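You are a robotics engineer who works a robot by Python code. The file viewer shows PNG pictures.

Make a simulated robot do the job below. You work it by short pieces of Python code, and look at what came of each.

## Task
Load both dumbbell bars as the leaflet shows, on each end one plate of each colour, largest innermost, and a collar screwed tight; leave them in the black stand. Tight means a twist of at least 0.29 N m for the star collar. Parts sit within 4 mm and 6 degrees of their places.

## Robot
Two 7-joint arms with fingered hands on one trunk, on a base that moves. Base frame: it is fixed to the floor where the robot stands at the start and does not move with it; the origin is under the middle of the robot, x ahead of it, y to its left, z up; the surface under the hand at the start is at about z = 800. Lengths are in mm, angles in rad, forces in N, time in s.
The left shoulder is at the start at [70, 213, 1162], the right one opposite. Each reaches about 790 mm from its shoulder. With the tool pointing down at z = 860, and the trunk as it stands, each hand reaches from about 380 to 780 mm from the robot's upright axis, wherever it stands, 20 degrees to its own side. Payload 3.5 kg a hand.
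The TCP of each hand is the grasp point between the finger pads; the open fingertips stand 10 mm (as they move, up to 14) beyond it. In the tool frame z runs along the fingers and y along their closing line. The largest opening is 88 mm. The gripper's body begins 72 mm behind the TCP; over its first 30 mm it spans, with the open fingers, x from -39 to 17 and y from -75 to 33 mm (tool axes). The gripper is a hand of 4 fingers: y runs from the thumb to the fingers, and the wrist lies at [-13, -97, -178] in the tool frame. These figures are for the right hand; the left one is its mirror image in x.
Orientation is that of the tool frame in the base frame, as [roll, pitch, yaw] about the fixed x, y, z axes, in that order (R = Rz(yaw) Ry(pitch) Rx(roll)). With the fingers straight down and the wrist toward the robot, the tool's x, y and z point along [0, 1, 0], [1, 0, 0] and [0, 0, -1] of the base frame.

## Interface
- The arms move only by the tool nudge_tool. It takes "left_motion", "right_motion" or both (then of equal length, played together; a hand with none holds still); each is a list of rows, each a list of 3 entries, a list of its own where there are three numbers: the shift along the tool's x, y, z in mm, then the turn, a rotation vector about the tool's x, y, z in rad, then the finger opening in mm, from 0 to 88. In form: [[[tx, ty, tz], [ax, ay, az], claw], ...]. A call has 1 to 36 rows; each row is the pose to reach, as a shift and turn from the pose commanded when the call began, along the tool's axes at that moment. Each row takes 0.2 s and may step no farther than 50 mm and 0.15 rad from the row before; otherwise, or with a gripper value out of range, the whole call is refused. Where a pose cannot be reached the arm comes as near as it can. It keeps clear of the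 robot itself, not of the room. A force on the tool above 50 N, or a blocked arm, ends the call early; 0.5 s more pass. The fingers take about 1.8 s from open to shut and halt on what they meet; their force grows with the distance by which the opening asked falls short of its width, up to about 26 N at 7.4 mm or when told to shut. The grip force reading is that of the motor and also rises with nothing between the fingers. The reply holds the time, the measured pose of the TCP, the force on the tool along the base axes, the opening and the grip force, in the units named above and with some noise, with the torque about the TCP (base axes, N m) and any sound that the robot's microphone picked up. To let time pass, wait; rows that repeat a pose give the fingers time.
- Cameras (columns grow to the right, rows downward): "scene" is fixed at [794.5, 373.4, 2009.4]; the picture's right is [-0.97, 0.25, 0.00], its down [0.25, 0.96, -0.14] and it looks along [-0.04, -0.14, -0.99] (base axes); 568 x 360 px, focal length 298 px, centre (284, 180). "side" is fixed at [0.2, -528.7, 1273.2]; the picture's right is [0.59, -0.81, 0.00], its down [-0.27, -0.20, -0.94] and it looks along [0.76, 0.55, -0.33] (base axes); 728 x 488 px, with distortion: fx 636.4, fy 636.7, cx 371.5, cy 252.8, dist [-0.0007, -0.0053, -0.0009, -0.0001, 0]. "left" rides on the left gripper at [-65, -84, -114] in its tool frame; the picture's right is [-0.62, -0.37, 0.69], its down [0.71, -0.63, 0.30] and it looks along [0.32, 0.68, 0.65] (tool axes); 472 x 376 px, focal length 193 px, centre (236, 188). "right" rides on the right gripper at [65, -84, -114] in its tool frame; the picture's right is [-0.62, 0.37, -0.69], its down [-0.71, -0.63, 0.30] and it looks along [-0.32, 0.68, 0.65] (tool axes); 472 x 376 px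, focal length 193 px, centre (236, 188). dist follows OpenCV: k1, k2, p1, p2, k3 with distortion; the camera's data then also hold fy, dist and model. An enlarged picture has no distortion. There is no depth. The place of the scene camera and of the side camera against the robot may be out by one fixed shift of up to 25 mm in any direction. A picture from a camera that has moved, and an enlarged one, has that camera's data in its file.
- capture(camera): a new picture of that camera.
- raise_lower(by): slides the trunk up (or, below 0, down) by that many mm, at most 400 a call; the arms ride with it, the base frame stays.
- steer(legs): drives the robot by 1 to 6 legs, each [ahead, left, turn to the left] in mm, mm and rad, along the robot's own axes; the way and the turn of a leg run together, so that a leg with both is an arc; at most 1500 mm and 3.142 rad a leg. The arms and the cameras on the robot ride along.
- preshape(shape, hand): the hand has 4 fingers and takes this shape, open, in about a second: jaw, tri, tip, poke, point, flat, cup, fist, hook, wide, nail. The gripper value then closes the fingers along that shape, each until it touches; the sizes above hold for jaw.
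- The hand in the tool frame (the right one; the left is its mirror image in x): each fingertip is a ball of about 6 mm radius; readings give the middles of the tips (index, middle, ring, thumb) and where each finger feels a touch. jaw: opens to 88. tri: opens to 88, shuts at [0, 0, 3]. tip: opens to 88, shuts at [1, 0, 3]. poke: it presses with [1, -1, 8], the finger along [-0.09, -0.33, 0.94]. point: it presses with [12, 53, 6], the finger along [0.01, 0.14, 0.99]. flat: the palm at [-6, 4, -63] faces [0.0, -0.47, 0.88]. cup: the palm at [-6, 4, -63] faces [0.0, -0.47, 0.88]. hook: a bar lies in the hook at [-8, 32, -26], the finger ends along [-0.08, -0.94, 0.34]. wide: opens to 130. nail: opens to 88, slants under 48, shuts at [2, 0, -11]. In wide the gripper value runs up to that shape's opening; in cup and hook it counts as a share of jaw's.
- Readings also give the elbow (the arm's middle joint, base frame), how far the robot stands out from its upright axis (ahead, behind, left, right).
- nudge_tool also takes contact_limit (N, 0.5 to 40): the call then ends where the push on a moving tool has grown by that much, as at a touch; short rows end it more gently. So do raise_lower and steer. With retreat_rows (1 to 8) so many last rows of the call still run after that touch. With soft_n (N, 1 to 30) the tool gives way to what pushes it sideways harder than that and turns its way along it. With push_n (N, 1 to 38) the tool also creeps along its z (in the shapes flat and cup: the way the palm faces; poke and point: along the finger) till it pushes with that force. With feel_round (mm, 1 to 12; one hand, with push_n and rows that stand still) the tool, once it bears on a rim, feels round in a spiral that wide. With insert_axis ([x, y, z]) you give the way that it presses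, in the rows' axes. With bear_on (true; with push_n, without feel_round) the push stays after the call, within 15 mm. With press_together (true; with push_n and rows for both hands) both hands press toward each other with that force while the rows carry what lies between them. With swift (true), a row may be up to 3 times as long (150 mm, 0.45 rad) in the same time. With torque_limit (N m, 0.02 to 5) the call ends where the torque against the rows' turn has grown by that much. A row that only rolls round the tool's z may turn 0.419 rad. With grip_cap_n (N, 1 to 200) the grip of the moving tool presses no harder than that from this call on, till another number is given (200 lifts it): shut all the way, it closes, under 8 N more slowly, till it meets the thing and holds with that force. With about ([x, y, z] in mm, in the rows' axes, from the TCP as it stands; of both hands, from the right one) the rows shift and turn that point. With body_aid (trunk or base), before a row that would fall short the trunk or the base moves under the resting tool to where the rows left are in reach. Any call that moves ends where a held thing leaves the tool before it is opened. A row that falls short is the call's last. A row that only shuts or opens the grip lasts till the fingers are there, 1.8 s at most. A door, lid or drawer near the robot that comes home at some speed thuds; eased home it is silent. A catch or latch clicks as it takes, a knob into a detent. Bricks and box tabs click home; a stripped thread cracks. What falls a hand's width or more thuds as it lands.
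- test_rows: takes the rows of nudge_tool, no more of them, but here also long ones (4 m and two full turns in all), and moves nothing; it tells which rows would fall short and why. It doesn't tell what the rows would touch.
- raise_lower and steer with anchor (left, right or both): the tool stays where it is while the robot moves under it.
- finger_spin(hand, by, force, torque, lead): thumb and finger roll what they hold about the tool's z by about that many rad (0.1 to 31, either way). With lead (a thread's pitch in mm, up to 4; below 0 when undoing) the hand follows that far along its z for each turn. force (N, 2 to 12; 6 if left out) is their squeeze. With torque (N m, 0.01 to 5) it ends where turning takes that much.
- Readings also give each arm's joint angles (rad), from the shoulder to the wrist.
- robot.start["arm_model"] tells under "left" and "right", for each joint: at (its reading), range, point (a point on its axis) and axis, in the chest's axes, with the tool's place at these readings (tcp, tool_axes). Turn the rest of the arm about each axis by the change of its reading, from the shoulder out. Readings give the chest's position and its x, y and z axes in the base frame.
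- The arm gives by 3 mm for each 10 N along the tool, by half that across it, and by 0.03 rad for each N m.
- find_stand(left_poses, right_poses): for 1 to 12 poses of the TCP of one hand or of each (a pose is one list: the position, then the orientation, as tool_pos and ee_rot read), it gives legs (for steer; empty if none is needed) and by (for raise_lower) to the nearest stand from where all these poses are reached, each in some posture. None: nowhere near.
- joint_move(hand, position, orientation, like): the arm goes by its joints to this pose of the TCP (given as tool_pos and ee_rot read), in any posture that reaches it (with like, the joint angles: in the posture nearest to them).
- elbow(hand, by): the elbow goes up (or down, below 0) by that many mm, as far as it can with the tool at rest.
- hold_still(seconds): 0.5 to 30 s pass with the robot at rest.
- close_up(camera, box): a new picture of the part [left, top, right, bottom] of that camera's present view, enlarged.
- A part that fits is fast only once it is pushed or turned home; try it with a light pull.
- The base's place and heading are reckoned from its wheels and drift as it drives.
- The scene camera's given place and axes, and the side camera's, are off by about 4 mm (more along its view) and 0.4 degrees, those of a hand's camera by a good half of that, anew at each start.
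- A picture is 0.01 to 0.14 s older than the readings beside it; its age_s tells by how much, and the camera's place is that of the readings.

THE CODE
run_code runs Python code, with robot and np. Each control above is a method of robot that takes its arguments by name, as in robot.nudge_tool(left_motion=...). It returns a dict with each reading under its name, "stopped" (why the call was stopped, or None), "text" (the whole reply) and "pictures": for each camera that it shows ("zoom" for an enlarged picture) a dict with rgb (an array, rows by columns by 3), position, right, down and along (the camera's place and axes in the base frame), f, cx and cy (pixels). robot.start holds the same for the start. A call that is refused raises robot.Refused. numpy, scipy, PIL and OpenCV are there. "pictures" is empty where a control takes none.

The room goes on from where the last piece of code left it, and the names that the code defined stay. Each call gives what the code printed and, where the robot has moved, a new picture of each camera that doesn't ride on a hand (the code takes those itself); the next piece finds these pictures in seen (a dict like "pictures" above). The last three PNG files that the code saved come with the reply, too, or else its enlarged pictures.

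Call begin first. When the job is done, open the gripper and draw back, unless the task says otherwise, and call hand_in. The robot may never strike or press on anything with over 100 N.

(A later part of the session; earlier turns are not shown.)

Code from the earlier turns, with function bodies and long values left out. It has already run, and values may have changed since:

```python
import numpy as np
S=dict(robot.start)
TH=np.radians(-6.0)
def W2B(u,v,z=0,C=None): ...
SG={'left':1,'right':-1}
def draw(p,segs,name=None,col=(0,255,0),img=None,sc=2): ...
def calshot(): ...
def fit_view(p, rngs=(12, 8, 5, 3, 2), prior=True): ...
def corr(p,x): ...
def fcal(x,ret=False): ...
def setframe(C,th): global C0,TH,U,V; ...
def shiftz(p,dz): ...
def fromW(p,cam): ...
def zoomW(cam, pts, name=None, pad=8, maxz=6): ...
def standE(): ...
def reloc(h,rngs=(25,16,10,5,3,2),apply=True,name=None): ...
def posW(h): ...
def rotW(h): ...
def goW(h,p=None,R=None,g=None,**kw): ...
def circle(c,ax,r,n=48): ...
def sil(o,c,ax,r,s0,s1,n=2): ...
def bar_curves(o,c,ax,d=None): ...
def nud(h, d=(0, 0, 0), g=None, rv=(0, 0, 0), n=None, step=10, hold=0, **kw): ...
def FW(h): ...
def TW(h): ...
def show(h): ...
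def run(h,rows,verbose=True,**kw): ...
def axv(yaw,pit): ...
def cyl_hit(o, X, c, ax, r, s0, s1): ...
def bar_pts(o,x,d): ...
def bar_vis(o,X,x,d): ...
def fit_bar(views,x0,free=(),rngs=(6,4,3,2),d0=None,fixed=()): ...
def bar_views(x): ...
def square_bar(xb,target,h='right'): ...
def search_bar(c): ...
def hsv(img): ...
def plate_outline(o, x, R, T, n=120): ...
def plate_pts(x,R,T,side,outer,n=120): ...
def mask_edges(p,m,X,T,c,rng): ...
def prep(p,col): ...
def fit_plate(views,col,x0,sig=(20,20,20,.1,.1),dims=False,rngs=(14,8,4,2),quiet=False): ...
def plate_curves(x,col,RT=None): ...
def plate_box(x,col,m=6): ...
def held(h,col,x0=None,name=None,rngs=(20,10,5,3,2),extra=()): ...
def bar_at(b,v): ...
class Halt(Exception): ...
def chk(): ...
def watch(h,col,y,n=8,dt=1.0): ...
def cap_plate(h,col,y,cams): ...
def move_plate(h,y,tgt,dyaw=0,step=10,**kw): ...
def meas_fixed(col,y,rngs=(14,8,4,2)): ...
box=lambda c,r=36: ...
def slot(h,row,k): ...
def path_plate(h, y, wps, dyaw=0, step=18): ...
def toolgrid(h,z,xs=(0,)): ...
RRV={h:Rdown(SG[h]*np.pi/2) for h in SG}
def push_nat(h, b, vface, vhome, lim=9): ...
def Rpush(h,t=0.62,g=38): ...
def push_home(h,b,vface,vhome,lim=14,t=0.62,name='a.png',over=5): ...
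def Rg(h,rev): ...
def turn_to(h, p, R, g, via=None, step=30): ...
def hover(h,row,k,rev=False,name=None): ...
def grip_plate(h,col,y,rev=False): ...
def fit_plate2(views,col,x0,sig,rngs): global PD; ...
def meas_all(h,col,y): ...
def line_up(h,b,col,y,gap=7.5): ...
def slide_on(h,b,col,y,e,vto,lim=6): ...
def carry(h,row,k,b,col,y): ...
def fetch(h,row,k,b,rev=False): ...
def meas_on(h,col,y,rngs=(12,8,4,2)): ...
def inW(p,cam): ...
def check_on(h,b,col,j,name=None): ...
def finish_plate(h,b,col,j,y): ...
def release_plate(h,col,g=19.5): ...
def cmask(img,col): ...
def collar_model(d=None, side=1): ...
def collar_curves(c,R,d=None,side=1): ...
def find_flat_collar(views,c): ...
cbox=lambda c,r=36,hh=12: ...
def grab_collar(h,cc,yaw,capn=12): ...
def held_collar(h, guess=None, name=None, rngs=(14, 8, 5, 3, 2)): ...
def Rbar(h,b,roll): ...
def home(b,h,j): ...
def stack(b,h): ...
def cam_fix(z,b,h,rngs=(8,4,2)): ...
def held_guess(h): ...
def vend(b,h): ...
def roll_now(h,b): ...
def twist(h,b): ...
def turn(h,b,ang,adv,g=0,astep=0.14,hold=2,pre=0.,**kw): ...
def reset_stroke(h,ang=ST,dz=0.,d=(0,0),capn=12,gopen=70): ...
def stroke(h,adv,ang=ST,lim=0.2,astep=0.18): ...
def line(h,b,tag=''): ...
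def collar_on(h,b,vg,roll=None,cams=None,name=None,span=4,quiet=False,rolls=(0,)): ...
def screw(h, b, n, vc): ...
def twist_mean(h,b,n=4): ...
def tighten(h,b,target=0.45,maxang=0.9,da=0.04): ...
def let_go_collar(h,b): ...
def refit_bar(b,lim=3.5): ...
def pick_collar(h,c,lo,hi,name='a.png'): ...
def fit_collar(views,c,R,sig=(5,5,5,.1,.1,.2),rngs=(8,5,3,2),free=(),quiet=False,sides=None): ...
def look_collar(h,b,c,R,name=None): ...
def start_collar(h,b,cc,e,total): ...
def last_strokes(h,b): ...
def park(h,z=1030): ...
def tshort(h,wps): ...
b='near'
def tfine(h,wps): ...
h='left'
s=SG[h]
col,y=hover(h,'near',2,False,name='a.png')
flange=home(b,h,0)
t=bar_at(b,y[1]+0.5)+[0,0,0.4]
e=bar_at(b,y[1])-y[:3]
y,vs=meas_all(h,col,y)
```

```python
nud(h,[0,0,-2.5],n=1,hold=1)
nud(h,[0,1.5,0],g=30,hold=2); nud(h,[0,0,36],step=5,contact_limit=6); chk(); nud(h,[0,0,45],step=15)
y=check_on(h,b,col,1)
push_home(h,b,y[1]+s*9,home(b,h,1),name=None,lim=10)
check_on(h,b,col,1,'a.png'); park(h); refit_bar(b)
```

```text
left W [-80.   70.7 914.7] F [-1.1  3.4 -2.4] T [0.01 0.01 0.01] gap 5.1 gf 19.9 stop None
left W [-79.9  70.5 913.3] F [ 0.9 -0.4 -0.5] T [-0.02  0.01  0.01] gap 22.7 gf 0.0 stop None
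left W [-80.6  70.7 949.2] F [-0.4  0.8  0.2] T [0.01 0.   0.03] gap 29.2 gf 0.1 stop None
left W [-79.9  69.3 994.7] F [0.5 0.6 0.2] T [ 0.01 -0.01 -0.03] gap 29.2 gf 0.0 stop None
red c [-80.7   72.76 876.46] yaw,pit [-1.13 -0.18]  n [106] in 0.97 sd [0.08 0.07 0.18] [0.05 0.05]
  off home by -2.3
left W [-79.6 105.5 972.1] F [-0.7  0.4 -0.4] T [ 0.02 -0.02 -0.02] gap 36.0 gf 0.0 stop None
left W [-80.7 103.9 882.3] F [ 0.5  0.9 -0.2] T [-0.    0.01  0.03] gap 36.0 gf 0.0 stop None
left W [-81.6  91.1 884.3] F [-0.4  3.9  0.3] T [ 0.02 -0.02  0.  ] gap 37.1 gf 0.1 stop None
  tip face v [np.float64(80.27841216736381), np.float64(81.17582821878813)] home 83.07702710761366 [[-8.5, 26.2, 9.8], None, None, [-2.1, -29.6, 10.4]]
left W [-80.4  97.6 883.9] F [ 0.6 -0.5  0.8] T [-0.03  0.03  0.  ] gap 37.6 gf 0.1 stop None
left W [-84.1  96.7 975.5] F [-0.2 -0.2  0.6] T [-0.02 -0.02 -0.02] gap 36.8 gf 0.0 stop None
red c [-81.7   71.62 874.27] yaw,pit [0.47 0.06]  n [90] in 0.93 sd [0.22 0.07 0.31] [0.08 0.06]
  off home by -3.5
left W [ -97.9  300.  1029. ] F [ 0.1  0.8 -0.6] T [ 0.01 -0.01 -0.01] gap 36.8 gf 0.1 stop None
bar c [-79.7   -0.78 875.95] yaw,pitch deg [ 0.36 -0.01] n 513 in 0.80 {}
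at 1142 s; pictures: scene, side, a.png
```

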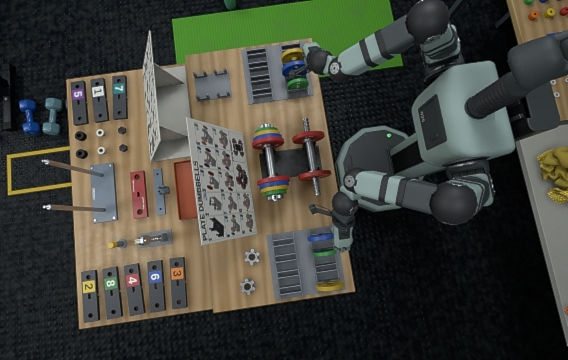

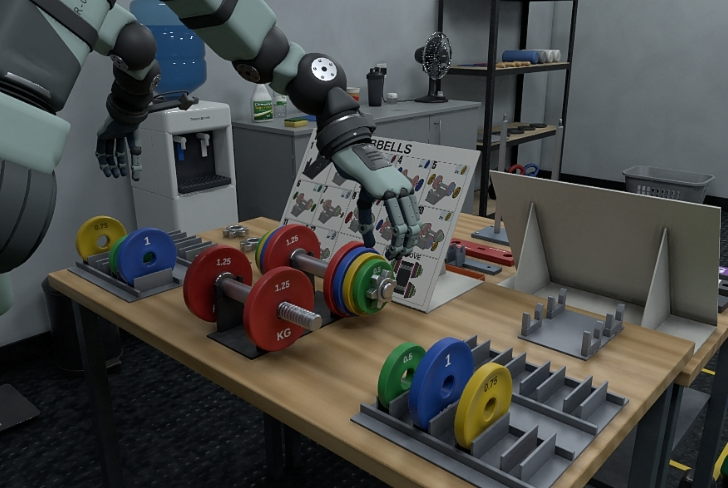

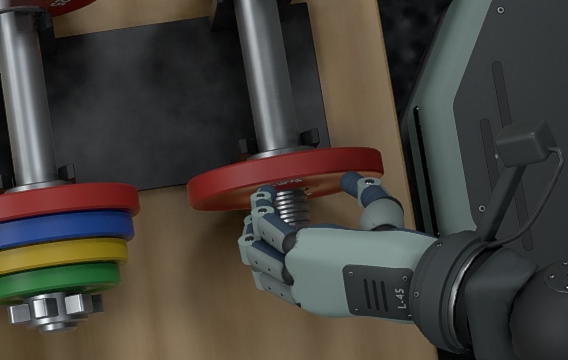

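```python
setframe(W2B(0,-1.8),TH)
h='right'; s=SG[h]
col,y,vs=fetch(h,'near',1,b,rev=True)
y,e,vs=line_up(h,b,col,y)
if max(abs(e[0]),abs(e[2]))>2: raise Halt('not lined up')
y,vs=slide_on(h,b,col,y,e,home(b,h,1)+s*32); print(y,S['stopped'])
draw(vs[1],plate_curves(y,col),'a.png',sc=1); draw(vs[0],plate_curves(y,col),'b.png',sc=1)
```

```text
right W [ -72.4 -368.   973.1] F [ 1.1 -0.8 -0.6] T [-0.02  0.02 -0.01] gap 37.4 gf 0.1 stop None
blue c [ -77.03 -371.57  860.79] yaw,pit [-0.07  0.47]  n [66] in 0.92 sd [0.08 0.1  0.27] [0.06 0.09]
right W [ -74.5 -372.1  941.1] F [0.3 0.2 0.8] T [0.01 0.03 0.  ] gap 32.5 gf 0.1 stop None
right W [ -75.  -372.4  889.1] F [ 0.6 -0.3 -0.4] T [-0.01 -0.   -0.02] gap 33.4 gf 0.0 stop None
right W [ -75.3 -372.1  889.2] F [ 0.2 -0.5  0.2] T [-0.02 -0.    0.07] gap 8.9 gf 17.1 stop None
  tips [[5.0, 9.5, 3.1], [-9.8, 9.1, 4.4], [-22.9, 7.0, -0.4], [-0.7, -14.5, 2.6]]
right W [ -74.6 -374.2  899.8] F [  0.2   0.  -10.5] T [-0.05 -0.03  0.05] gap 8.0 gf 16.9 stop None
blue c [ -76.43 -371.86  873.03] yaw,pit [-2.04  0.58]  n [78] in 0.92 sd [0.06 0.07 0.12] [0.07 0.1 ]
  in hand [ -1.81   2.34 -26.77]
right W [ -77.  -186.2  908. ] F [ -0.7   0.3 -10. ] T [-0.03 -0.01 -0.01] gap 8.2 gf 16.8 stop None
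blue c [ -77.59 -183.98  874.58] yaw,pit [-3.7   0.31]  n [77] in 0.86 sd [0.13 0.12 0.2 ] [0.14 0.11]
blue c [ -76.54 -183.31  873.94] yaw,pit [-4.02  0.43] RT [57.23 15.88] n [38, 98] in 0.94
  in hand [  0.5    2.94 -34.06]
right W [ -78.8 -173.4  908.4] F [-0.7 -0.4 -9.5] T [ 0.   -0.01  0.05] gap 8.2 gf 17.0 stop None
blue c [ -80.85 -171.34  875.73] yaw,pit [-0.4   0.03]  n [56] in 0.96 sd [0.11 0.13 0.19] [0.15 0.11]
blue c [ -78.98 -169.49  875.09] yaw,pit [-0.6  0.7] RT [57.21 15.88] n [41, 98] in 0.90
  err [0.33 0.   0.88]
right W [ -79.3 -118.9  910.7] F [-1.3  1.  -6. ] T [-0.02  0.04  0.01] gap 8.3 gf 17.0 stop None
blue c [ -80.45 -116.66  876.78] yaw,pit [2.01 0.07]  n [32] in 0.94 sd [0.49 1.39 0.39] [0.37 1.34]
blue c [ -79.07 -115.87  875.62] yaw,pit [1.45 0.38] RT [57.23 15.89] n [29, 98] in 0.88
[ -79.07 -115.87  875.62    0.03    0.01] None
at 1160 s; pictures: scene, side, a.png, b.png
```

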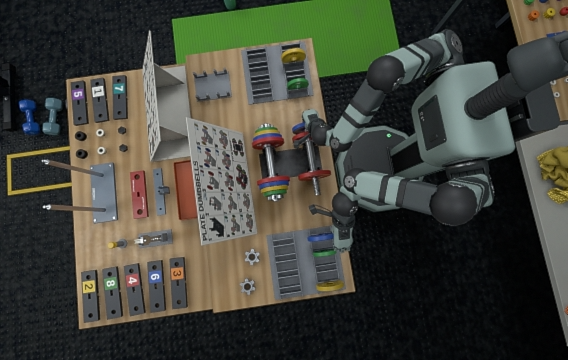

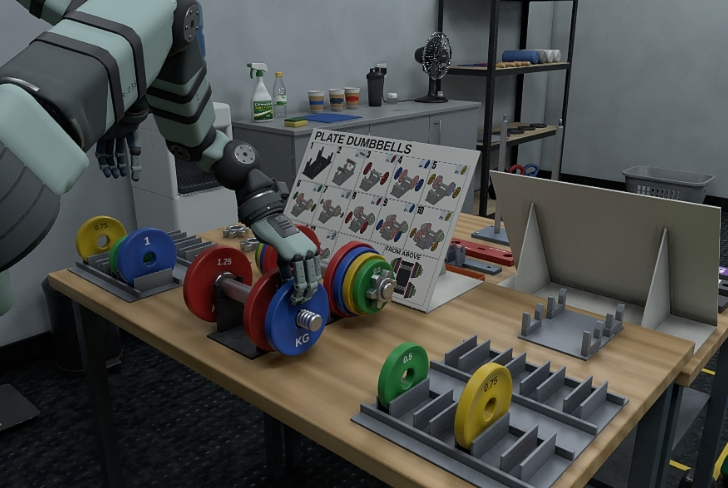

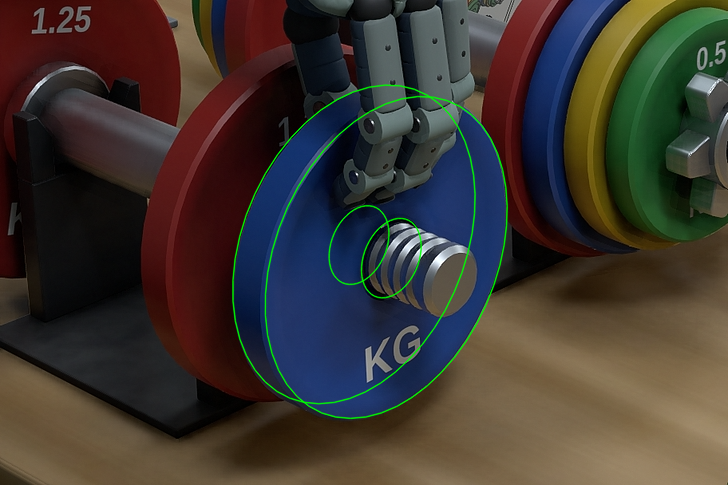

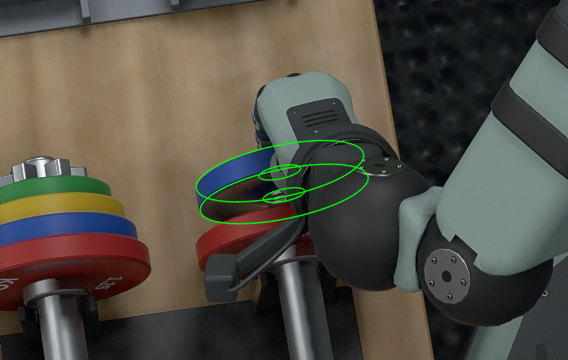

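```python
finish_plate(h,b,col,2,y)
h='left'; s=SG[h]
col,y,vs=fetch(h,'near',0,b,rev=True)
y,e,vs=line_up(h,b,col,y)
if max(abs(e[0]),abs(e[2]))>2: raise Halt('not lined up')
y,vs=slide_on(h,b,col,y,e,home(b,h,1)+s*32); print(y,S['stopped'])
draw(vs[1],plate_curves(y,col),'b.png',sc=1); draw(vs[0],plate_curves(y,col),'c.png',sc=1)
```

```text
right W [ -77.9 -118.3  909. ] F [ 0.6  0.1 -2.7] T [-0.03  0.03  0.05] gap 8.2 gf 16.7 stop None
right W [ -78.3 -123.   908. ] F [ 1.1 -3.8  0.3] T [ 0.17 -0.   -0.04] gap 22.3 gf 0.1 stop None
right W [ -78.9 -119.8  944.6] F [0.4 0.6 0.1] T [ 0.01  0.   -0.01] gap 18.4 gf 0.0 stop None
right W [ -77.3 -121.9  990. ] F [-0.4  0.1  0. ] T [ 0.01 -0.04 -0.03] gap 18.4 gf 0.1 stop None
right W [ -79.3 -145.2  970.6] F [ 0.  -0.1 -0.7] T [-0.    0.03  0.03] gap 35.4 gf 0.0 stop None
right W [ -80.8 -147.   883.5] F [ 0.  -0.1  0. ] T [0.01 0.   0.01] gap 35.4 gf 0.1 stop None
right W [ -79.4 -109.8  884.7] F [ -1.1 -10.3   2.3] T [-0.03  0.05  0.1 ] gap 37.7 gf 0.1 stop None
  tip face v [np.float64(-99.6462322924239), np.float64(-101.3711466940239)] home -100.38274471667276 [[8.5, 27.3, 10.4], None, None, [0.8, -28.4, 10.5]]
right W [ -80.  -114.9  883.5] F [ 0.5 -2.2 -0.9] T [ 0.02 -0.02  0.01] gap 38.9 gf 0.1 stop None
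right W [ -80.4 -114.2  974.6] F [-0.  -0.6 -0.2] T [-0.02  0.02  0.01] gap 37.6 gf 0.2 stop None
blue c [-79.2  -90.4  875.32] yaw,pit [1.87 4.88]  n [87] in 0.52 sd [0.42 0.09 0.42] [0.12 0.09]
  off home by -2.0
right W [ -97.1 -300.5 1030. ] F [-0.1 -0.  -0.1] T [-0.05 -0.03 -0.06] gap 37.6 gf 0.1 stop None
bar c [-79.74  -0.73 875.95] yaw,pitch deg [0.35 0.01] n 494 in 0.81 {}
left W [-72.6 310.3 974.9] F [-0.4  0.5  0.1] T [-0.02 -0.    0.06] gap 36.8 gf 0.1 stop None
blue c [-75.01 309.48 861.38] yaw,pit [ 0.2  -0.08]  n [77] in 0.84 sd [0.07 0.09 0.26] [0.06 0.08]
left W [-73.9 311.7 938.4] F [-0.7  0.   0.5] T [-0.01 -0.04 -0.01] gap 30.7 gf 0.0 stop None
left W [-71.7 310.6 891.2] F [-0.1 -0.  -0.5] T [0.   0.   0.03] gap 31.1 gf 0.0 stop None
left W [-71.7 311.1 891.2] F [-0.1  1.9  0.2] T [ 0.02 -0.01 -0.06] gap 10.4 gf 17.1 stop None
  tips [[-5.0, 8.9, 2.3], [9.3, 9.8, 3.0], [24.4, 8.8, 0.4], [-0.9, -13.6, 1.7]]
left W [-71.  309.8 899.6] F [ -0.1   0.6 -10.6] T [ 0.05 -0.05 -0.01] gap 9.5 gf 17.3 stop None
blue c [-73.71 308.06 869.59] yaw,pit [1.7  2.25]  n [76] in 0.96 sd [0.05 0.06 0.11] [0.06 0.09]
  in hand [ -2.68  -1.74 -30.01]
left W [-77.7 187.6 914.4] F [ 0.3  0.3 -9.2] T [ 0.   -0.04  0.  ] gap 9.3 gf 16.8 stop None
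blue c [-80.28 184.51 883.55] yaw,pit [ 6.94 -0.07]  n [102] in 0.95 sd [0.08 0.07 0.12] [0.07 0.08]
blue c [-79.83 184.25 883.84] yaw,pit [ 6.8  -0.87] RT [57.3  15.86] n [69, 66] in 0.93
  in hand [ -2.12  -3.38 -30.56]
left W [-78.9 170.4 906.1] F [ 0.5  0.4 -9.8] T [ 0.05 -0.05  0.01] gap 9.3 gf 16.9 stop None
blue c [-81.9  166.99 874.62] yaw,pit [ 1.21 -0.34]  n [88] in 0.91 sd [0.07 0.08 0.12] [0.09 0.09]
blue c [-81.7  167.43 874.54] yaw,pit [ 1.41 -1.75] RT [57.18 15.85] n [70, 57] in 0.87
  err [0.94 0.   1.44]
left W [-77.2 115.7 907.5] F [ 0.   0.  -8.9] T [-0.02 -0.03 -0.01] gap 9.3 gf 17.1 stop None
blue c [-81.07 113.09 875.7 ] yaw,pit [ 0.8  -0.32]  n [40] in 0.88 sd [0.11 0.29 0.21] [0.28 0.43]
blue c [-80.53 113.84 876.49] yaw,pit [ 0.54 -1.66] RT [57.23 15.87] n [54, 39] in 0.83
[-80.53 113.84 876.49   0.01  -0.03] None
at 1197 s; pictures: scene, side, a.png, b.png, c.png
```

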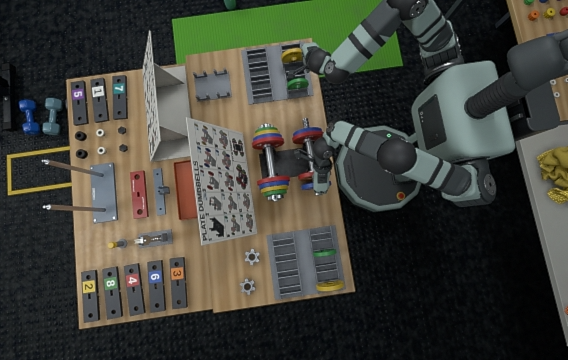

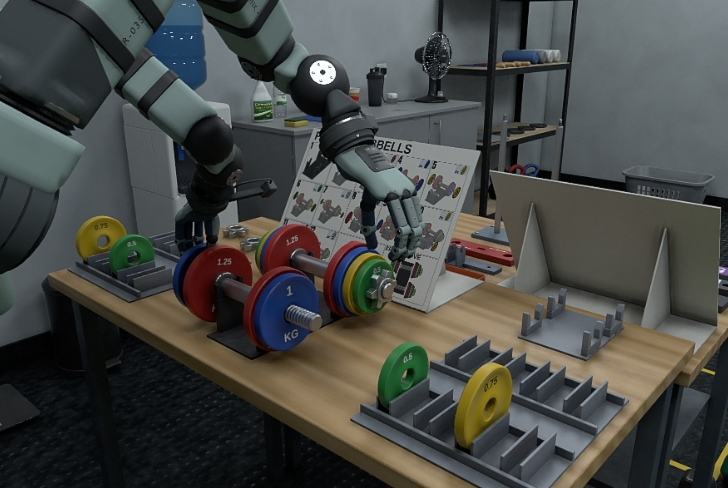

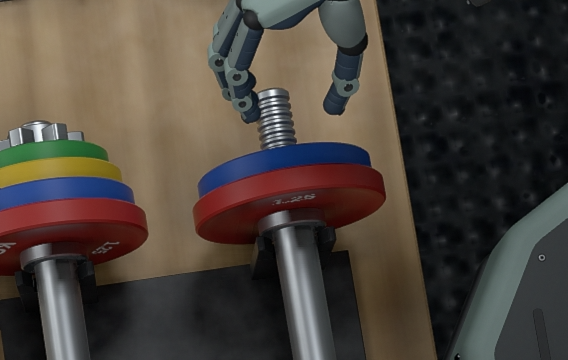

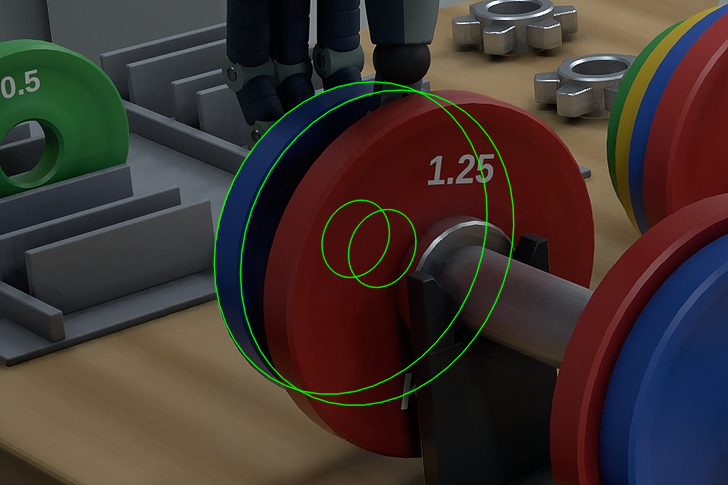

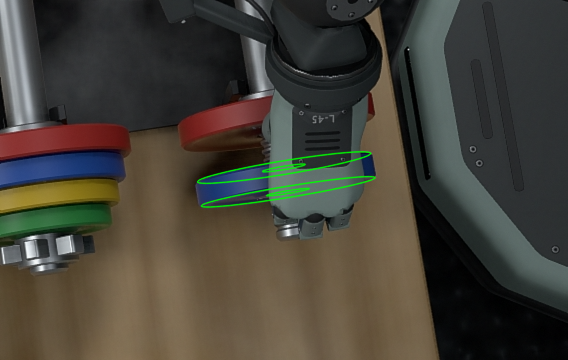

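```python
finish_plate(h,b,col,2,y)
h='right'; s=SG[h]
col,y,vs=fetch(h,'near',2,b,rev=True)
y,e,vs=line_up(h,b,col,y)
if max(abs(e[0]),abs(e[2]))>2: raise Halt('not lined up')
y,vs=slide_on(h,b,col,y,e,home(b,h,2)+s*31); print(y,S['stopped'])
draw(vs[1],plate_curves(y,col),'b.png',sc=1); draw(vs[0],plate_curves(y,col),'c.png',sc=1)
```

```text
left W [-78.2 117.  907.4] F [-1.1  1.7 -5.2] T [-0.03  0.01  0.01] gap 9.3 gf 16.8 stop None
left W [-76.4 119.  906.2] F [ 0.4  2.9 -0.1] T [-0.11  0.05  0.03] gap 20.7 gf 0.1 stop None
left W [-78.5 118.  942. ] F [ 0.6 -0.7 -0.3] T [0.01 0.01 0.02] gap 19.1 gf 0.0 stop None
left W [-77.4 117.4 985.5] F [-0.7 -0.8  0.2] T [ 0.01  0.01 -0.01] gap 19.1 gf 0.1 stop None
left W [-80.5 146.4 971.9] F [-0.1 -0.3  0.3] T [-0.06 -0.01  0.  ] gap 36.1 gf 0.0 stop None
left W [-83.4 142.8 884.3] F [-0.4 -0.6 -0.4] T [-0.    0.01 -0.01] gap 36.1 gf 0.1 stop None
left W [-77.9 107.4 883.6] F [-0.8  8.9  2.3] T [ 0.04  0.06 -0.12] gap 38.3 gf 0.1 stop None
  tip face v [np.float64(96.66048162989418), np.float64(98.03939497315298)] home 98.87242237289799 [[-7.8, 26.7, 9.4], None, None, [-2.3, -28.6, 9.8]]
left W [-79.1 113.3 883.9] F [-0.9  0.8 -0.6] T [-0.02  0.02  0.02] gap 35.8 gf 0.0 stop None
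left W [-80.4 111.6 972.8] F [ 0.1  0.5 -0.1] T [ 0.01  0.01 -0.03] gap 36.3 gf 0.1 stop None
blue c [-79.63  88.11 875.45] yaw,pit [-1.8  -2.78]  n [76] in 0.66 sd [0.2  0.1  0.41] [0.11 0.12]
  off home by -2.8
left W [ -97.4  304.1 1032.7] F [-0.2 -0.2  0.1] T [ 0.03 -0.02 -0.02] gap 36.3 gf 0.2 stop None
bar c [-79.67  -0.8  875.95] yaw,pitch deg [ 0.31 -0.  ] n 475 in 0.78 {}
right W [ -74.4 -427.7  976. ] F [0.2 0.2 0.4] T [ 0.02 -0.02 -0.01] gap 37.6 gf 0.1 stop None
yellow c [ -76.68 -430.87  854.92] yaw,pit [-0.2   0.19]  n [77] in 0.79 sd [0.09 0.1  0.26] [0.08 0.13]
right W [ -73.6 -433.9  927.6] F [-0.4  0.2 -0.3] T [ 0.    0.   -0.03] gap 33.0 gf 0.1 stop None
right W [ -73.  -430.   884.2] F [-0.1 -0.2  1.1] T [-0.02  0.02 -0.02] gap 33.2 gf 0.0 stop None
right W [ -73.3 -430.9  884.2] F [ 0.  -0.1 -0.5] T [-0.    0.03  0.06] gap 10.8 gf 14.8 stop None
  tips [[4.0, 10.8, 3.3], [-9.0, 9.8, 3.3], [-22.5, 8.8, 0.2], [0.3, -11.9, 1.4]]
right W [ -73.2 -431.1  894.6] F [ 0.  -0.9 -7.2] T [ 0.   -0.04  0.07] gap 10.3 gf 15.1 stop None
yellow c [ -75.88 -429.87  867.49] yaw,pit [-1.96 -1.22]  n [76] in 0.84 sd [0.1  0.13 0.21] [0.11 0.11]
  in hand [ -2.67   1.24 -27.11]
right W [ -76.  -184.5  906.4] F [ 0.3  0.1 -7.5] T [0. 0. 0.] gap 8.1 gf 15.3 stop None
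yellow c [ -77.54 -183.59  878.9 ] yaw,pit [-4.37 -0.56]  n [105] in 0.92 sd [0.07 0.09 0.15] [0.08 0.07]
yellow c [ -77.39 -183.6   877.53] yaw,pit [-4.85 -0.21] RT [50.94 15.58] n [48, 105] in 0.86
  in hand [ -1.36   0.91 -28.87]
right W [ -77.2 -169.8  907.4] F [-0.4  0.2 -7.3] T [-0.02 -0.01 -0.02] gap 8.1 gf 14.8 stop None
yellow c [ -79.53 -169.12  880.08] yaw,pit [-0.01  0.07]  n [90] in 0.97 sd [0.07 0.09 0.15] [0.09 0.09]
yellow c [ -79.13 -170.15  877.39] yaw,pit [-0.92 -0.04] RT [50.92 15.59] n [52, 91] in 0.91
  err [ 0.38  0.   -1.43]
right W [ -77.1 -131.5  905. ] F [-0.  -0.6 -7.1] T [ 0.03 -0.02  0.  ] gap 8.4 gf 15.0 stop None
yellow c [ -79.6  -131.82  876.83] yaw,pit [ 0.77 -0.72]  n [44] in 0.86 sd [0.09 0.32 0.38] [0.27 0.55]
yellow c [ -78.83 -130.93  875.43] yaw,pit [-0.24  0.21] RT [50.95 15.59] n [31, 104] in 0.79
[ -78.83 -130.93  875.43   -0.      0.  ] None
at 1237 s; pictures: scene, side, a.png, b.png, c.png
```

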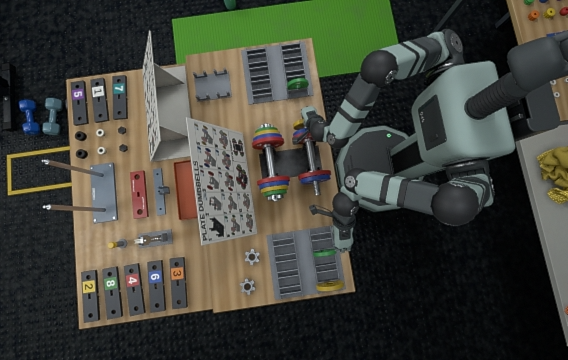

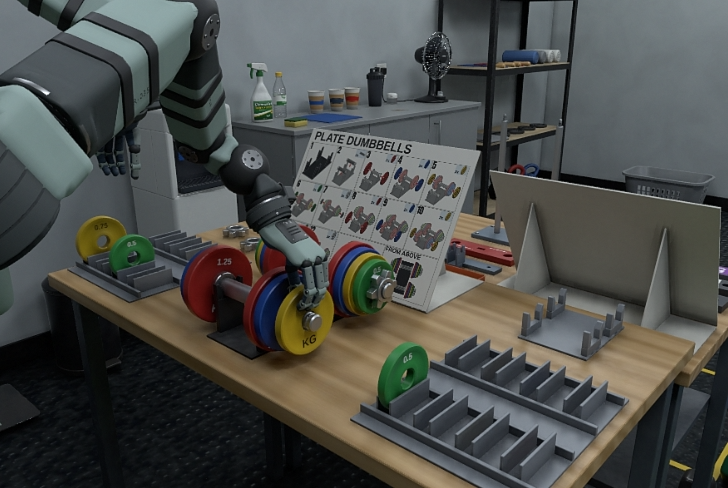

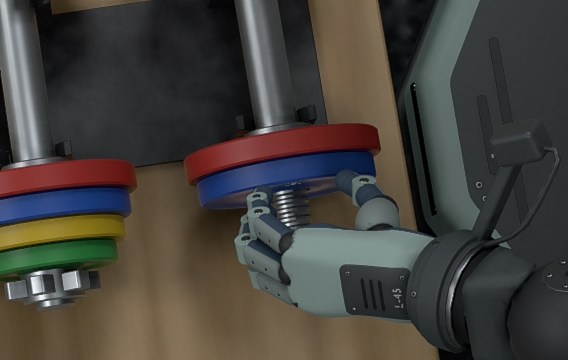

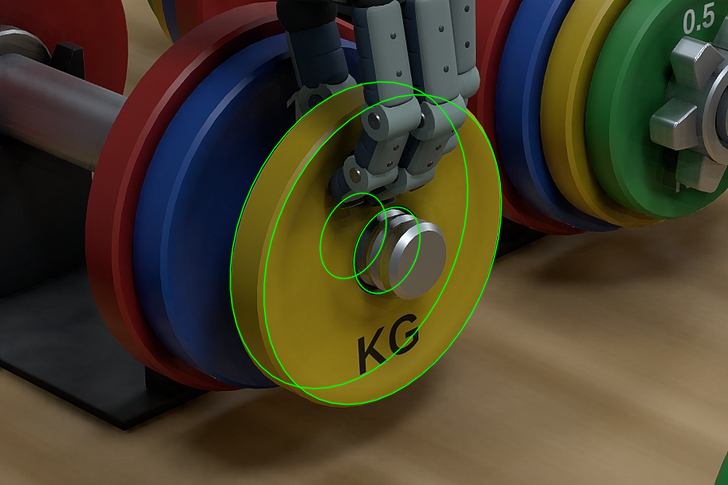

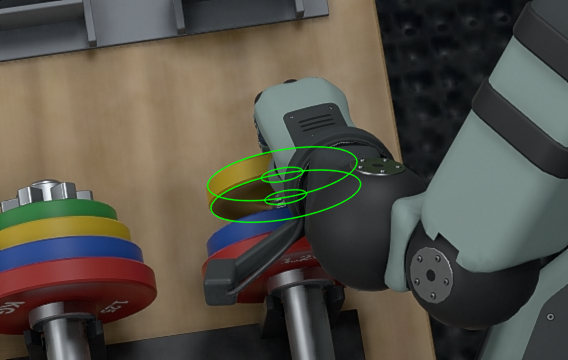

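```python
finish_plate(h,b,col,3,y)
h='left'; s=SG[h]
R=RRV[h]
if not tfine(h,[([-72,486,975],R,32),([-72,486,884],R,32),([-72,486,1000],R,0),([-78,235,1000],R,0),([-78,185,906],R,0),([-78,130,906],R,0)]): raise Halt('reach')
col,y,vs=fetch(h,'near',3,b,rev=True)
y,e,vs=line_up(h,b,col,y)
if max(abs(e[0]),abs(e[2]))>2: raise Halt('not lined up')
y,vs=slide_on(h,b,col,y,e,home(b,h,2)+s*31); print(y,S['stopped'])
draw(vs[1],plate_curves(y,col),'b.png',sc=1); draw(vs[0],plate_curves(y,col),'c.png',sc=1)
```

```text
right W [ -77.3 -131.4  904.7] F [-0.9 -1.8 -4.2] T [ 0.08 -0.02  0.  ] gap 8.4 gf 15.1 stop None
right W [ -77.8 -135.3  903.6] F [ 1.1 -5.8 -0.1] T [ 0.21  0.03 -0.02] gap 18.4 gf 0.0 stop None
right W [ -77.3 -132.2  939.9] F [ 0.4 -0.5 -0.3] T [-0.02 -0.    0.  ] gap 20.8 gf 0.2 stop None
right W [ -77.4 -133.5  983.7] F [-0.2  0.1  0.6] T [-0.01  0.02  0.04] gap 20.7 gf 0.0 stop None
right W [ -79.2 -161.   971.9] F [ 0.5 -0.1 -0.9] T [ 0.   -0.01 -0.01] gap 37.0 gf 0.0 stop None
right W [ -79.1 -160.7  884.2] F [-0.4  0.1  0. ] T [-0.01  0.02  0.02] gap 37.0 gf 0.2 stop None
right W [ -80.9 -125.   883.9] F [-0.8 -7.1  0.4] T [-0.01 -0.06  0.01] gap 38.8 gf 0.0 stop None
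  tip face v [np.float64(-114.72538862409993), np.float64(-115.63981630454272)] home -115.90411736334917 [[7.3, 26.1, 10.2], None, None, [0.9, -27.8, 9.9]]
right W [ -81.8 -132.   883.1] F [ 0.6 -0.2  0.1] T [-0.03 -0.02 -0.02] gap 39.0 gf 0.0 stop None
right W [ -80.7 -132.6  972.7] F [ 1.3  0.2 -0.2] T [ 0.01 -0.01 -0.02] gap 38.1 gf 0.0 stop None
yellow c [ -79.02 -109.87  875.03] yaw,pit [0.93 1.14]  n [96] in 0.82 sd [0.15 0.06 0.34] [0.07 0.07]
  off home by 2.0
right W [ -99.4 -298.3 1029.5] F [-0.6 -0.1  0.6] T [ 0.01  0.01 -0.01] gap 38.1 gf 0.0 stop None
bar c [-79.68  -0.78 875.95] yaw,pitch deg [ 0.31 -0.01] n 471 in 0.77 {}
left every row is in reach
left W [-73.6 486.1 972.9] F [ 0.3 -0.4 -0.8] T [0.02 0.   0.02] gap 36.3 gf 0.1 stop None
yellow c [-75.86 489.9  854.94] yaw,pit [0.07 0.08]  n [74] in 0.81 sd [0.08 0.09 0.26] [0.06 0.1 ]
left W [-74.3 490.9 928.8] F [ 0.5  0.9 -0.2] T [-0.    0.02  0.04] gap 32.1 gf 0.1 stop None
left W [-72.2 493.4 883.7] F [ 0.1 -0.5  0.2] T [ 0.02 -0.02  0.01] gap 32.1 gf 0.1 stop None
left W [-71.9 493.5 884.6] F [-0.8  1.3  1.2] T [-0.02 -0.02 -0.03] gap 6.1 gf 15.2 stop None
  tips [[-5.6, 5.9, 4.6], [9.2, 7.5, 3.4], [23.7, 5.6, 1.1], [-0.3, -16.1, 2.5]]
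left W [-72.8 492.7 895.8] F [ 0.3  1.1 -7.6] T [ 0.05 -0.01 -0.07] gap 4.1 gf 14.8 stop None
yellow c [-74.34 487.13 867.88] yaw,pit [2.01 2.46]  n [79] in 0.91 sd [0.06 0.08 0.14] [0.08 0.09]
  in hand [ -1.57  -5.58 -27.92]
left W [-76.9 190.6 905.8] F [ 1.6  0.5 -7.6] T [0.06 0.04 0.  ] gap 3.7 gf 15.5 stop None
yellow c [-75.47 183.08 875.93] yaw,pit [-6.42  0.9 ]  n [102] in 0.95 sd [0.07 0.1  0.19] [0.07 0.07]
yellow c [-75.61 183.6  875.82] yaw,pit [-6.44 -0.33] RT [50.96 15.6 ] n [52, 56] in 0.90
  in hand [  1.33  -7.05 -29.98]
left W [-82.4 173.4 906.3] F [-0.4  0.1 -6.5] T [ 0.04 -0.01  0.03] gap 4.3 gf 14.8 stop None
yellow c [-82.87 165.56 877.01] yaw,pit [12.92 -2.81]  n [93] in 0.94 sd [0.06 0.08 0.14] [0.09 0.08]
yellow c [-83.87 166.67 876.82] yaw,pit [13.19 -3.06] RT [50.9  15.59] n [54, 56] in 0.87
  err [ 3.29  0.   -0.89]
left W [-78.4 173.1 905.4] F [-0.3 -0.  -7.5] T [ 0.06  0.03 -0.04] gap 4.1 gf 14.9 stop None
yellow c [-78.11 166.1  876.38] yaw,pit [12.73 -2.93]  n [93] in 0.96 sd [0.06 0.07 0.13] [0.09 0.08]
yellow c [-78.91 167.23 876.29] yaw,pit [13.07 -3.15] RT [50.93 15.61] n [54, 52] in 0.92
  err [-1.67  0.   -0.35]
left W [-81.6 135.9 907.3] F [ 0.   0.5 -6. ] T [ 0.07 -0.    0.  ] gap 3.8 gf 15.0 stop None
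yellow c [-81.36 129.02 877.97] yaw,pit [5.9 0.2]  n [56] in 0.93 sd [0.07 0.09 0.16] [0.14 0.18]
yellow c [-82.14 130.25 876.54] yaw,pit [ 7.13 -1.75] RT [50.93 15.56] n [53, 46] in 0.93
[-82.14 130.25 876.54   0.12  -0.03] None
at 1279 s; pictures: scene, side, a.png, b.png, c.png
```

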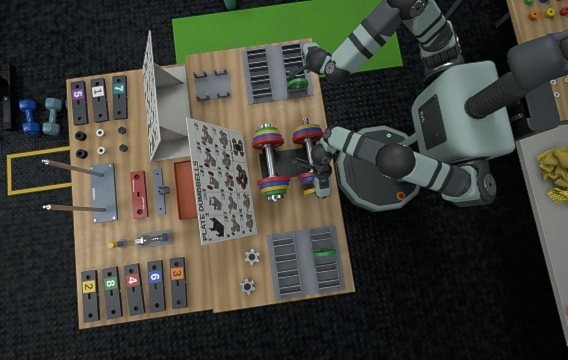

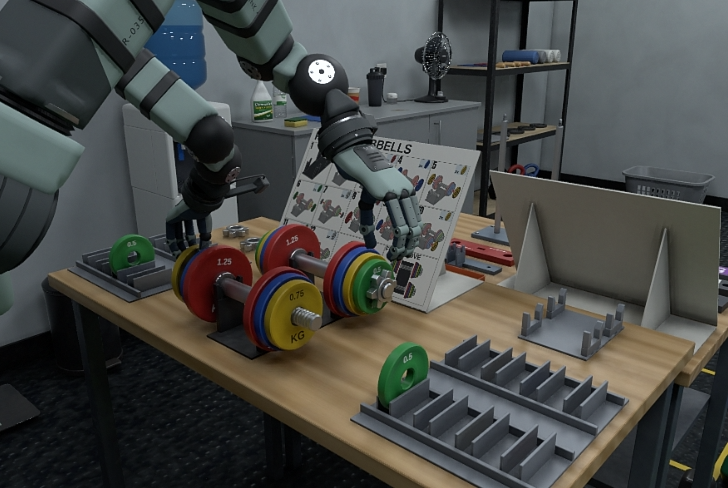

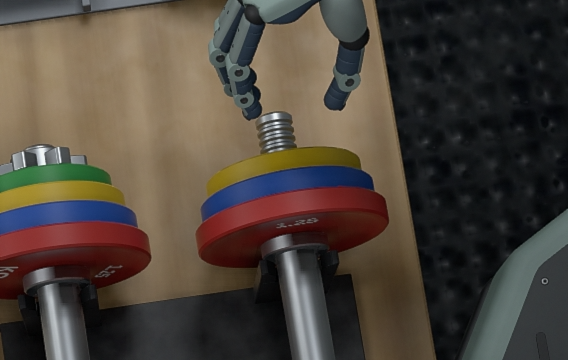

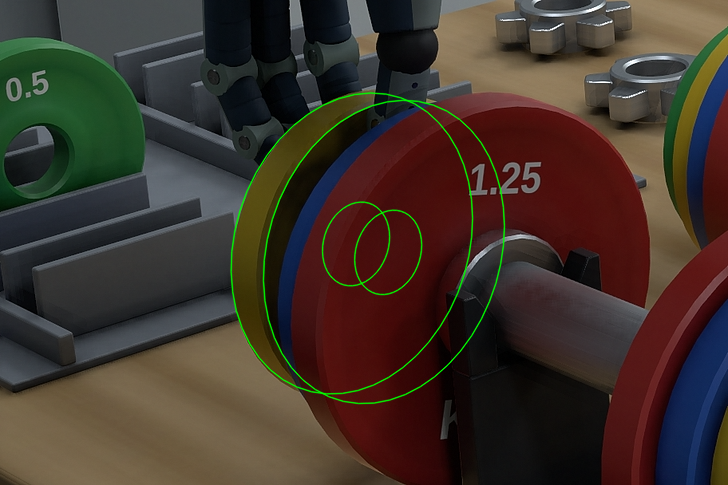

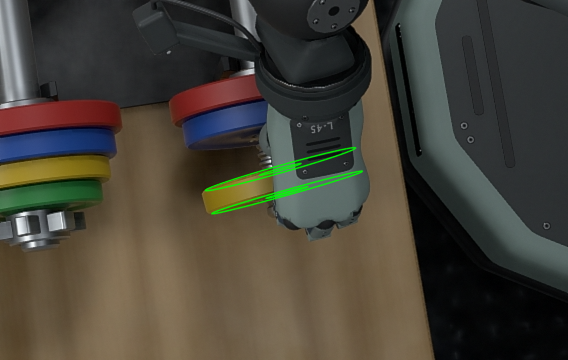

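```python
y=move_plate(h,y,bar_at(b,y[1])+[0,0,-0.3],dyaw=-0.07); chk()
y,vs=meas_all(h,col,y); dv=y[1]-posW(h)[1]; print(dv,S[h+'_fingertips'])
nud(h,[0,0,-min(2.5,max(0,-FW(h)[2])*0.2)],n=1); nud(h,[0,float(np.clip(dv+2.5,-4,1)),0],g=19.5,hold=2); nud(h,[0,0,36],step=5,contact_limit=6); chk(); nud(h,[0,0,45],step=15)
y,vs=meas_on(h,col,y)
push_home(h,b,y[1]+s*10,home(b,h,3),name=None)
check_on(h,b,col,3,'a.png'); park(h); refit_bar(b)
```

```text
left W [-79.  136.2 905.7] F [ 0.1  0.5 -5.8] T [ 0.04  0.04 -0.02] gap 3.8 gf 14.7 stop None
yellow c [-80.62 129.08 876.76] yaw,pit [2.08 0.11]  n [54] in 0.91 sd [0.07 0.11 0.16] [0.17 0.22]
yellow c [-81.32 129.71 876.16] yaw,pit [ 3.05 -2.07] RT [50.92 15.55] n [53, 45] in 0.91
-6.540222003547285 [[-4.9, 6.4, 3.2], [9.7, 7.2, 3.6], [22.8, 5.6, -0.4], [0.8, -16.8, 3.0]]
left W [-78.7 136.5 905.3] F [-1.8 -0.  -1.7] T [0.03 0.03 0.02] gap 3.9 gf 15.0 stop None
left W [-77.7 134.6 904.1] F [0.6 4.2 1. ] T [-0.19  0.05  0.02] gap 17.9 gf 0.1 stop None
left W [-78.5 132.  939.6] F [-0.4  0.2 -0.5] T [-0.01  0.03  0.  ] gap 20.3 gf 0.0 stop None
left W [-77.7 133.5 986.3] F [-0.1 -0.3 -0.2] T [-0.03 -0.01  0.03] gap 19.9 gf 0.1 stop None
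yellow c [-81.95 129.09 875.73] yaw,pit [ 1.13 -0.55] RT [50.95 15.62] n [55, 42] in 0.96
left W [-81.2 160.2 971.7] F [-0.  -0.5 -0.6] T [ 0.   -0.03 -0.02] gap 36.5 gf 0.1 stop None
left W [-81.6 162.7 883.2] F [ 0.3 -0.3  0.2] T [ 0.02  0.01 -0.07] gap 36.5 gf 0.1 stop None
left W [-79.7 122.  883. ] F [-1.1  9.9  2.8] T [ 0.03  0.04 -0.06] gap 37.6 gf 0.0 stop None
  tip face v [np.float64(112.81321468952588), np.float64(113.35832141968305)] home 114.31790540132624 [[-8.4, 26.1, 9.9], None, None, [-0.8, -29.1, 10.6]]
left W [-80.  128.4 882.8] F [-0.4  1.5 -0.3] T [ 0.02 -0.02 -0.04] gap 37.7 gf 0.0 stop None
left W [-82.1 128.4 974.7] F [0.5 0.8 0. ] T [0.01 0.03 0.01] gap 37.5 gf 0.0 stop None
yellow c [-80.39 106.13 875.34] yaw,pit [-0.75 -0.17]  n [98] in 0.62 sd [0.21 0.09 0.37] [0.14 0.1 ]
  off home by -0.2
left W [ -96.5  298.4 1026.4] F [-0.4 -0.1 -0.2] T [-0.    0.01  0.  ] gap 37.5 gf 0.1 stop None
bar c [-79.66  -0.8  875.95] yaw,pitch deg [ 0.3  -0.01] n 459 in 0.80 {}
at 1301 s; pictures: scene, side, a.png
```

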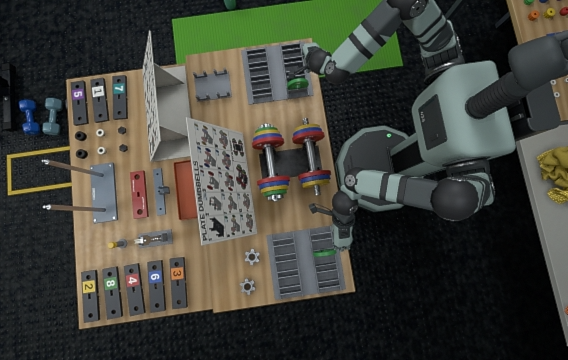

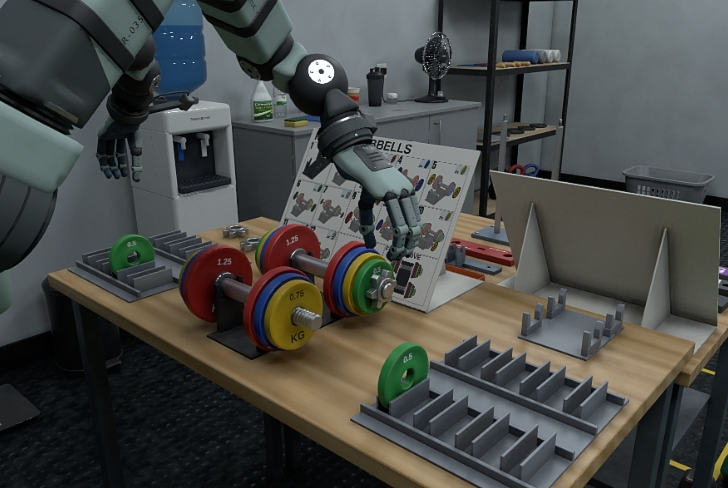

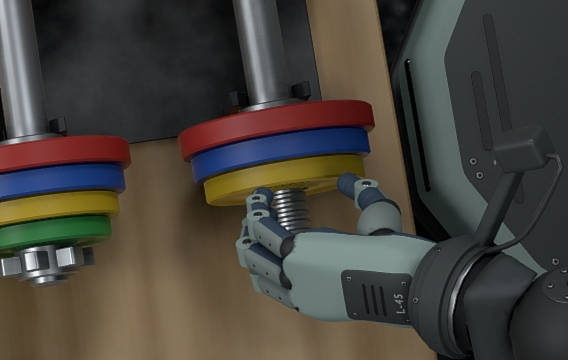

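```python
h='right'; s=SG[h]
col,y,vs=fetch(h,'near',0,b,rev=True)
y,e,vs=line_up(h,b,col,y)
if max(abs(e[0]),abs(e[2]))>2 or abs(y[3])>0.1: raise Halt('not lined up')
y,vs=slide_on(h,b,col,y,e,home(b,h,3)+s*27.5); print(y,S['stopped'],y[1]-posW(h)[1])
draw(vs[1],plate_curves(y,col),'b.png',sc=1); draw(vs[0],plate_curves(y,col),'c.png',sc=1)
```

```text
right W [ -70.5 -307.6  974.1] F [-0.1 -1.4  0.9] T [-0.    0.01  0.  ] gap 38.1 gf 0.0 stop None
green c [ -75.96 -311.11  848.21] yaw,pit [-0.3   0.53]  n [82] in 0.93 sd [0.07 0.07 0.18] [0.06 0.1 ]
right W [ -73.1 -311.4  916.6] F [0.2 0.8 0.1] T [-0.02 -0.02  0.02] gap 33.2 gf 0.1 stop None
right W [ -75.2 -313.5  876.3] F [ 0.8 -0.6  0.6] T [ 0.01 -0.02  0.02] gap 33.4 gf 0.1 stop None
right W [ -75.2 -313.8  876.5] F [ 0.3 -0.1  1.2] T [-0.02 -0.    0.13] gap 7.1 gf 12.9 stop None
  tips [[5.2, 6.9, 4.0], [-9.3, 6.8, 2.9], [-24.8, 6.0, 1.1], [-0.8, -14.3, 2.1]]
right W [ -74.8 -313.8  889.1] F [-0.3  0.1 -4.4] T [-0.01 -0.    0.04] gap 6.3 gf 12.6 stop None
green c [ -75.97 -310.64  860.72] yaw,pit [-2.62 -0.48]  n [66] in 0.88 sd [0.07 0.14 0.29] [0.1  0.15]
  in hand [ -1.14   3.19 -28.38]
right W [ -76.9 -188.2  908.2] F [ 0.2 -0.1 -4.8] T [0.01 0.01 0.01] gap 6.6 gf 13.1 stop None
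green c [ -78.34 -184.89  878.81] yaw,pit [-5.65  1.02]  n [104] in 1.00 sd [0.05 0.07 0.13] [0.07 0.06]
green c [ -77.06 -183.99  878.36] yaw,pit [-5.84  0.81] RT [44.8 13. ] n [47, 97] in 0.92
  in hand [ -0.15   4.25 -29.84]
right W [ -79.  -171.6  906.8] F [-0.4 -0.3 -5.9] T [-0.02  0.01 -0.03] gap 6.6 gf 12.9 stop None
green c [ -79.89 -167.7   877.58] yaw,pit [-1.18  0.9 ]  n [89] in 0.99 sd [0.05 0.09 0.16] [0.09 0.08]
green c [ -78.34 -167.59  876.62] yaw,pit [-1.39  0.67] RT [44.82 13.02] n [52, 104] in 0.95
  err [-0.44  0.   -0.65]
right W [ -80.2 -147.   904.2] F [ 0.5 -0.6 -4.2] T [-0.03 -0.04  0.02] gap 5.7 gf 12.8 stop None
green c [ -81.22 -144.89  876.24] yaw,pit [-0.05 -0.27]  n [51] in 0.86 sd [0.07 0.16 0.28] [0.22 0.4 ]
green c [ -79.31 -144.03  875.48] yaw,pit [-0.39 -0.37] RT [44.81 12.98] n [30, 104] in 0.94
[ -79.31 -144.03  875.48   -0.01   -0.01] None 3.0225619687221013
at 1315 s; pictures: scene, side, b.png, c.png
```

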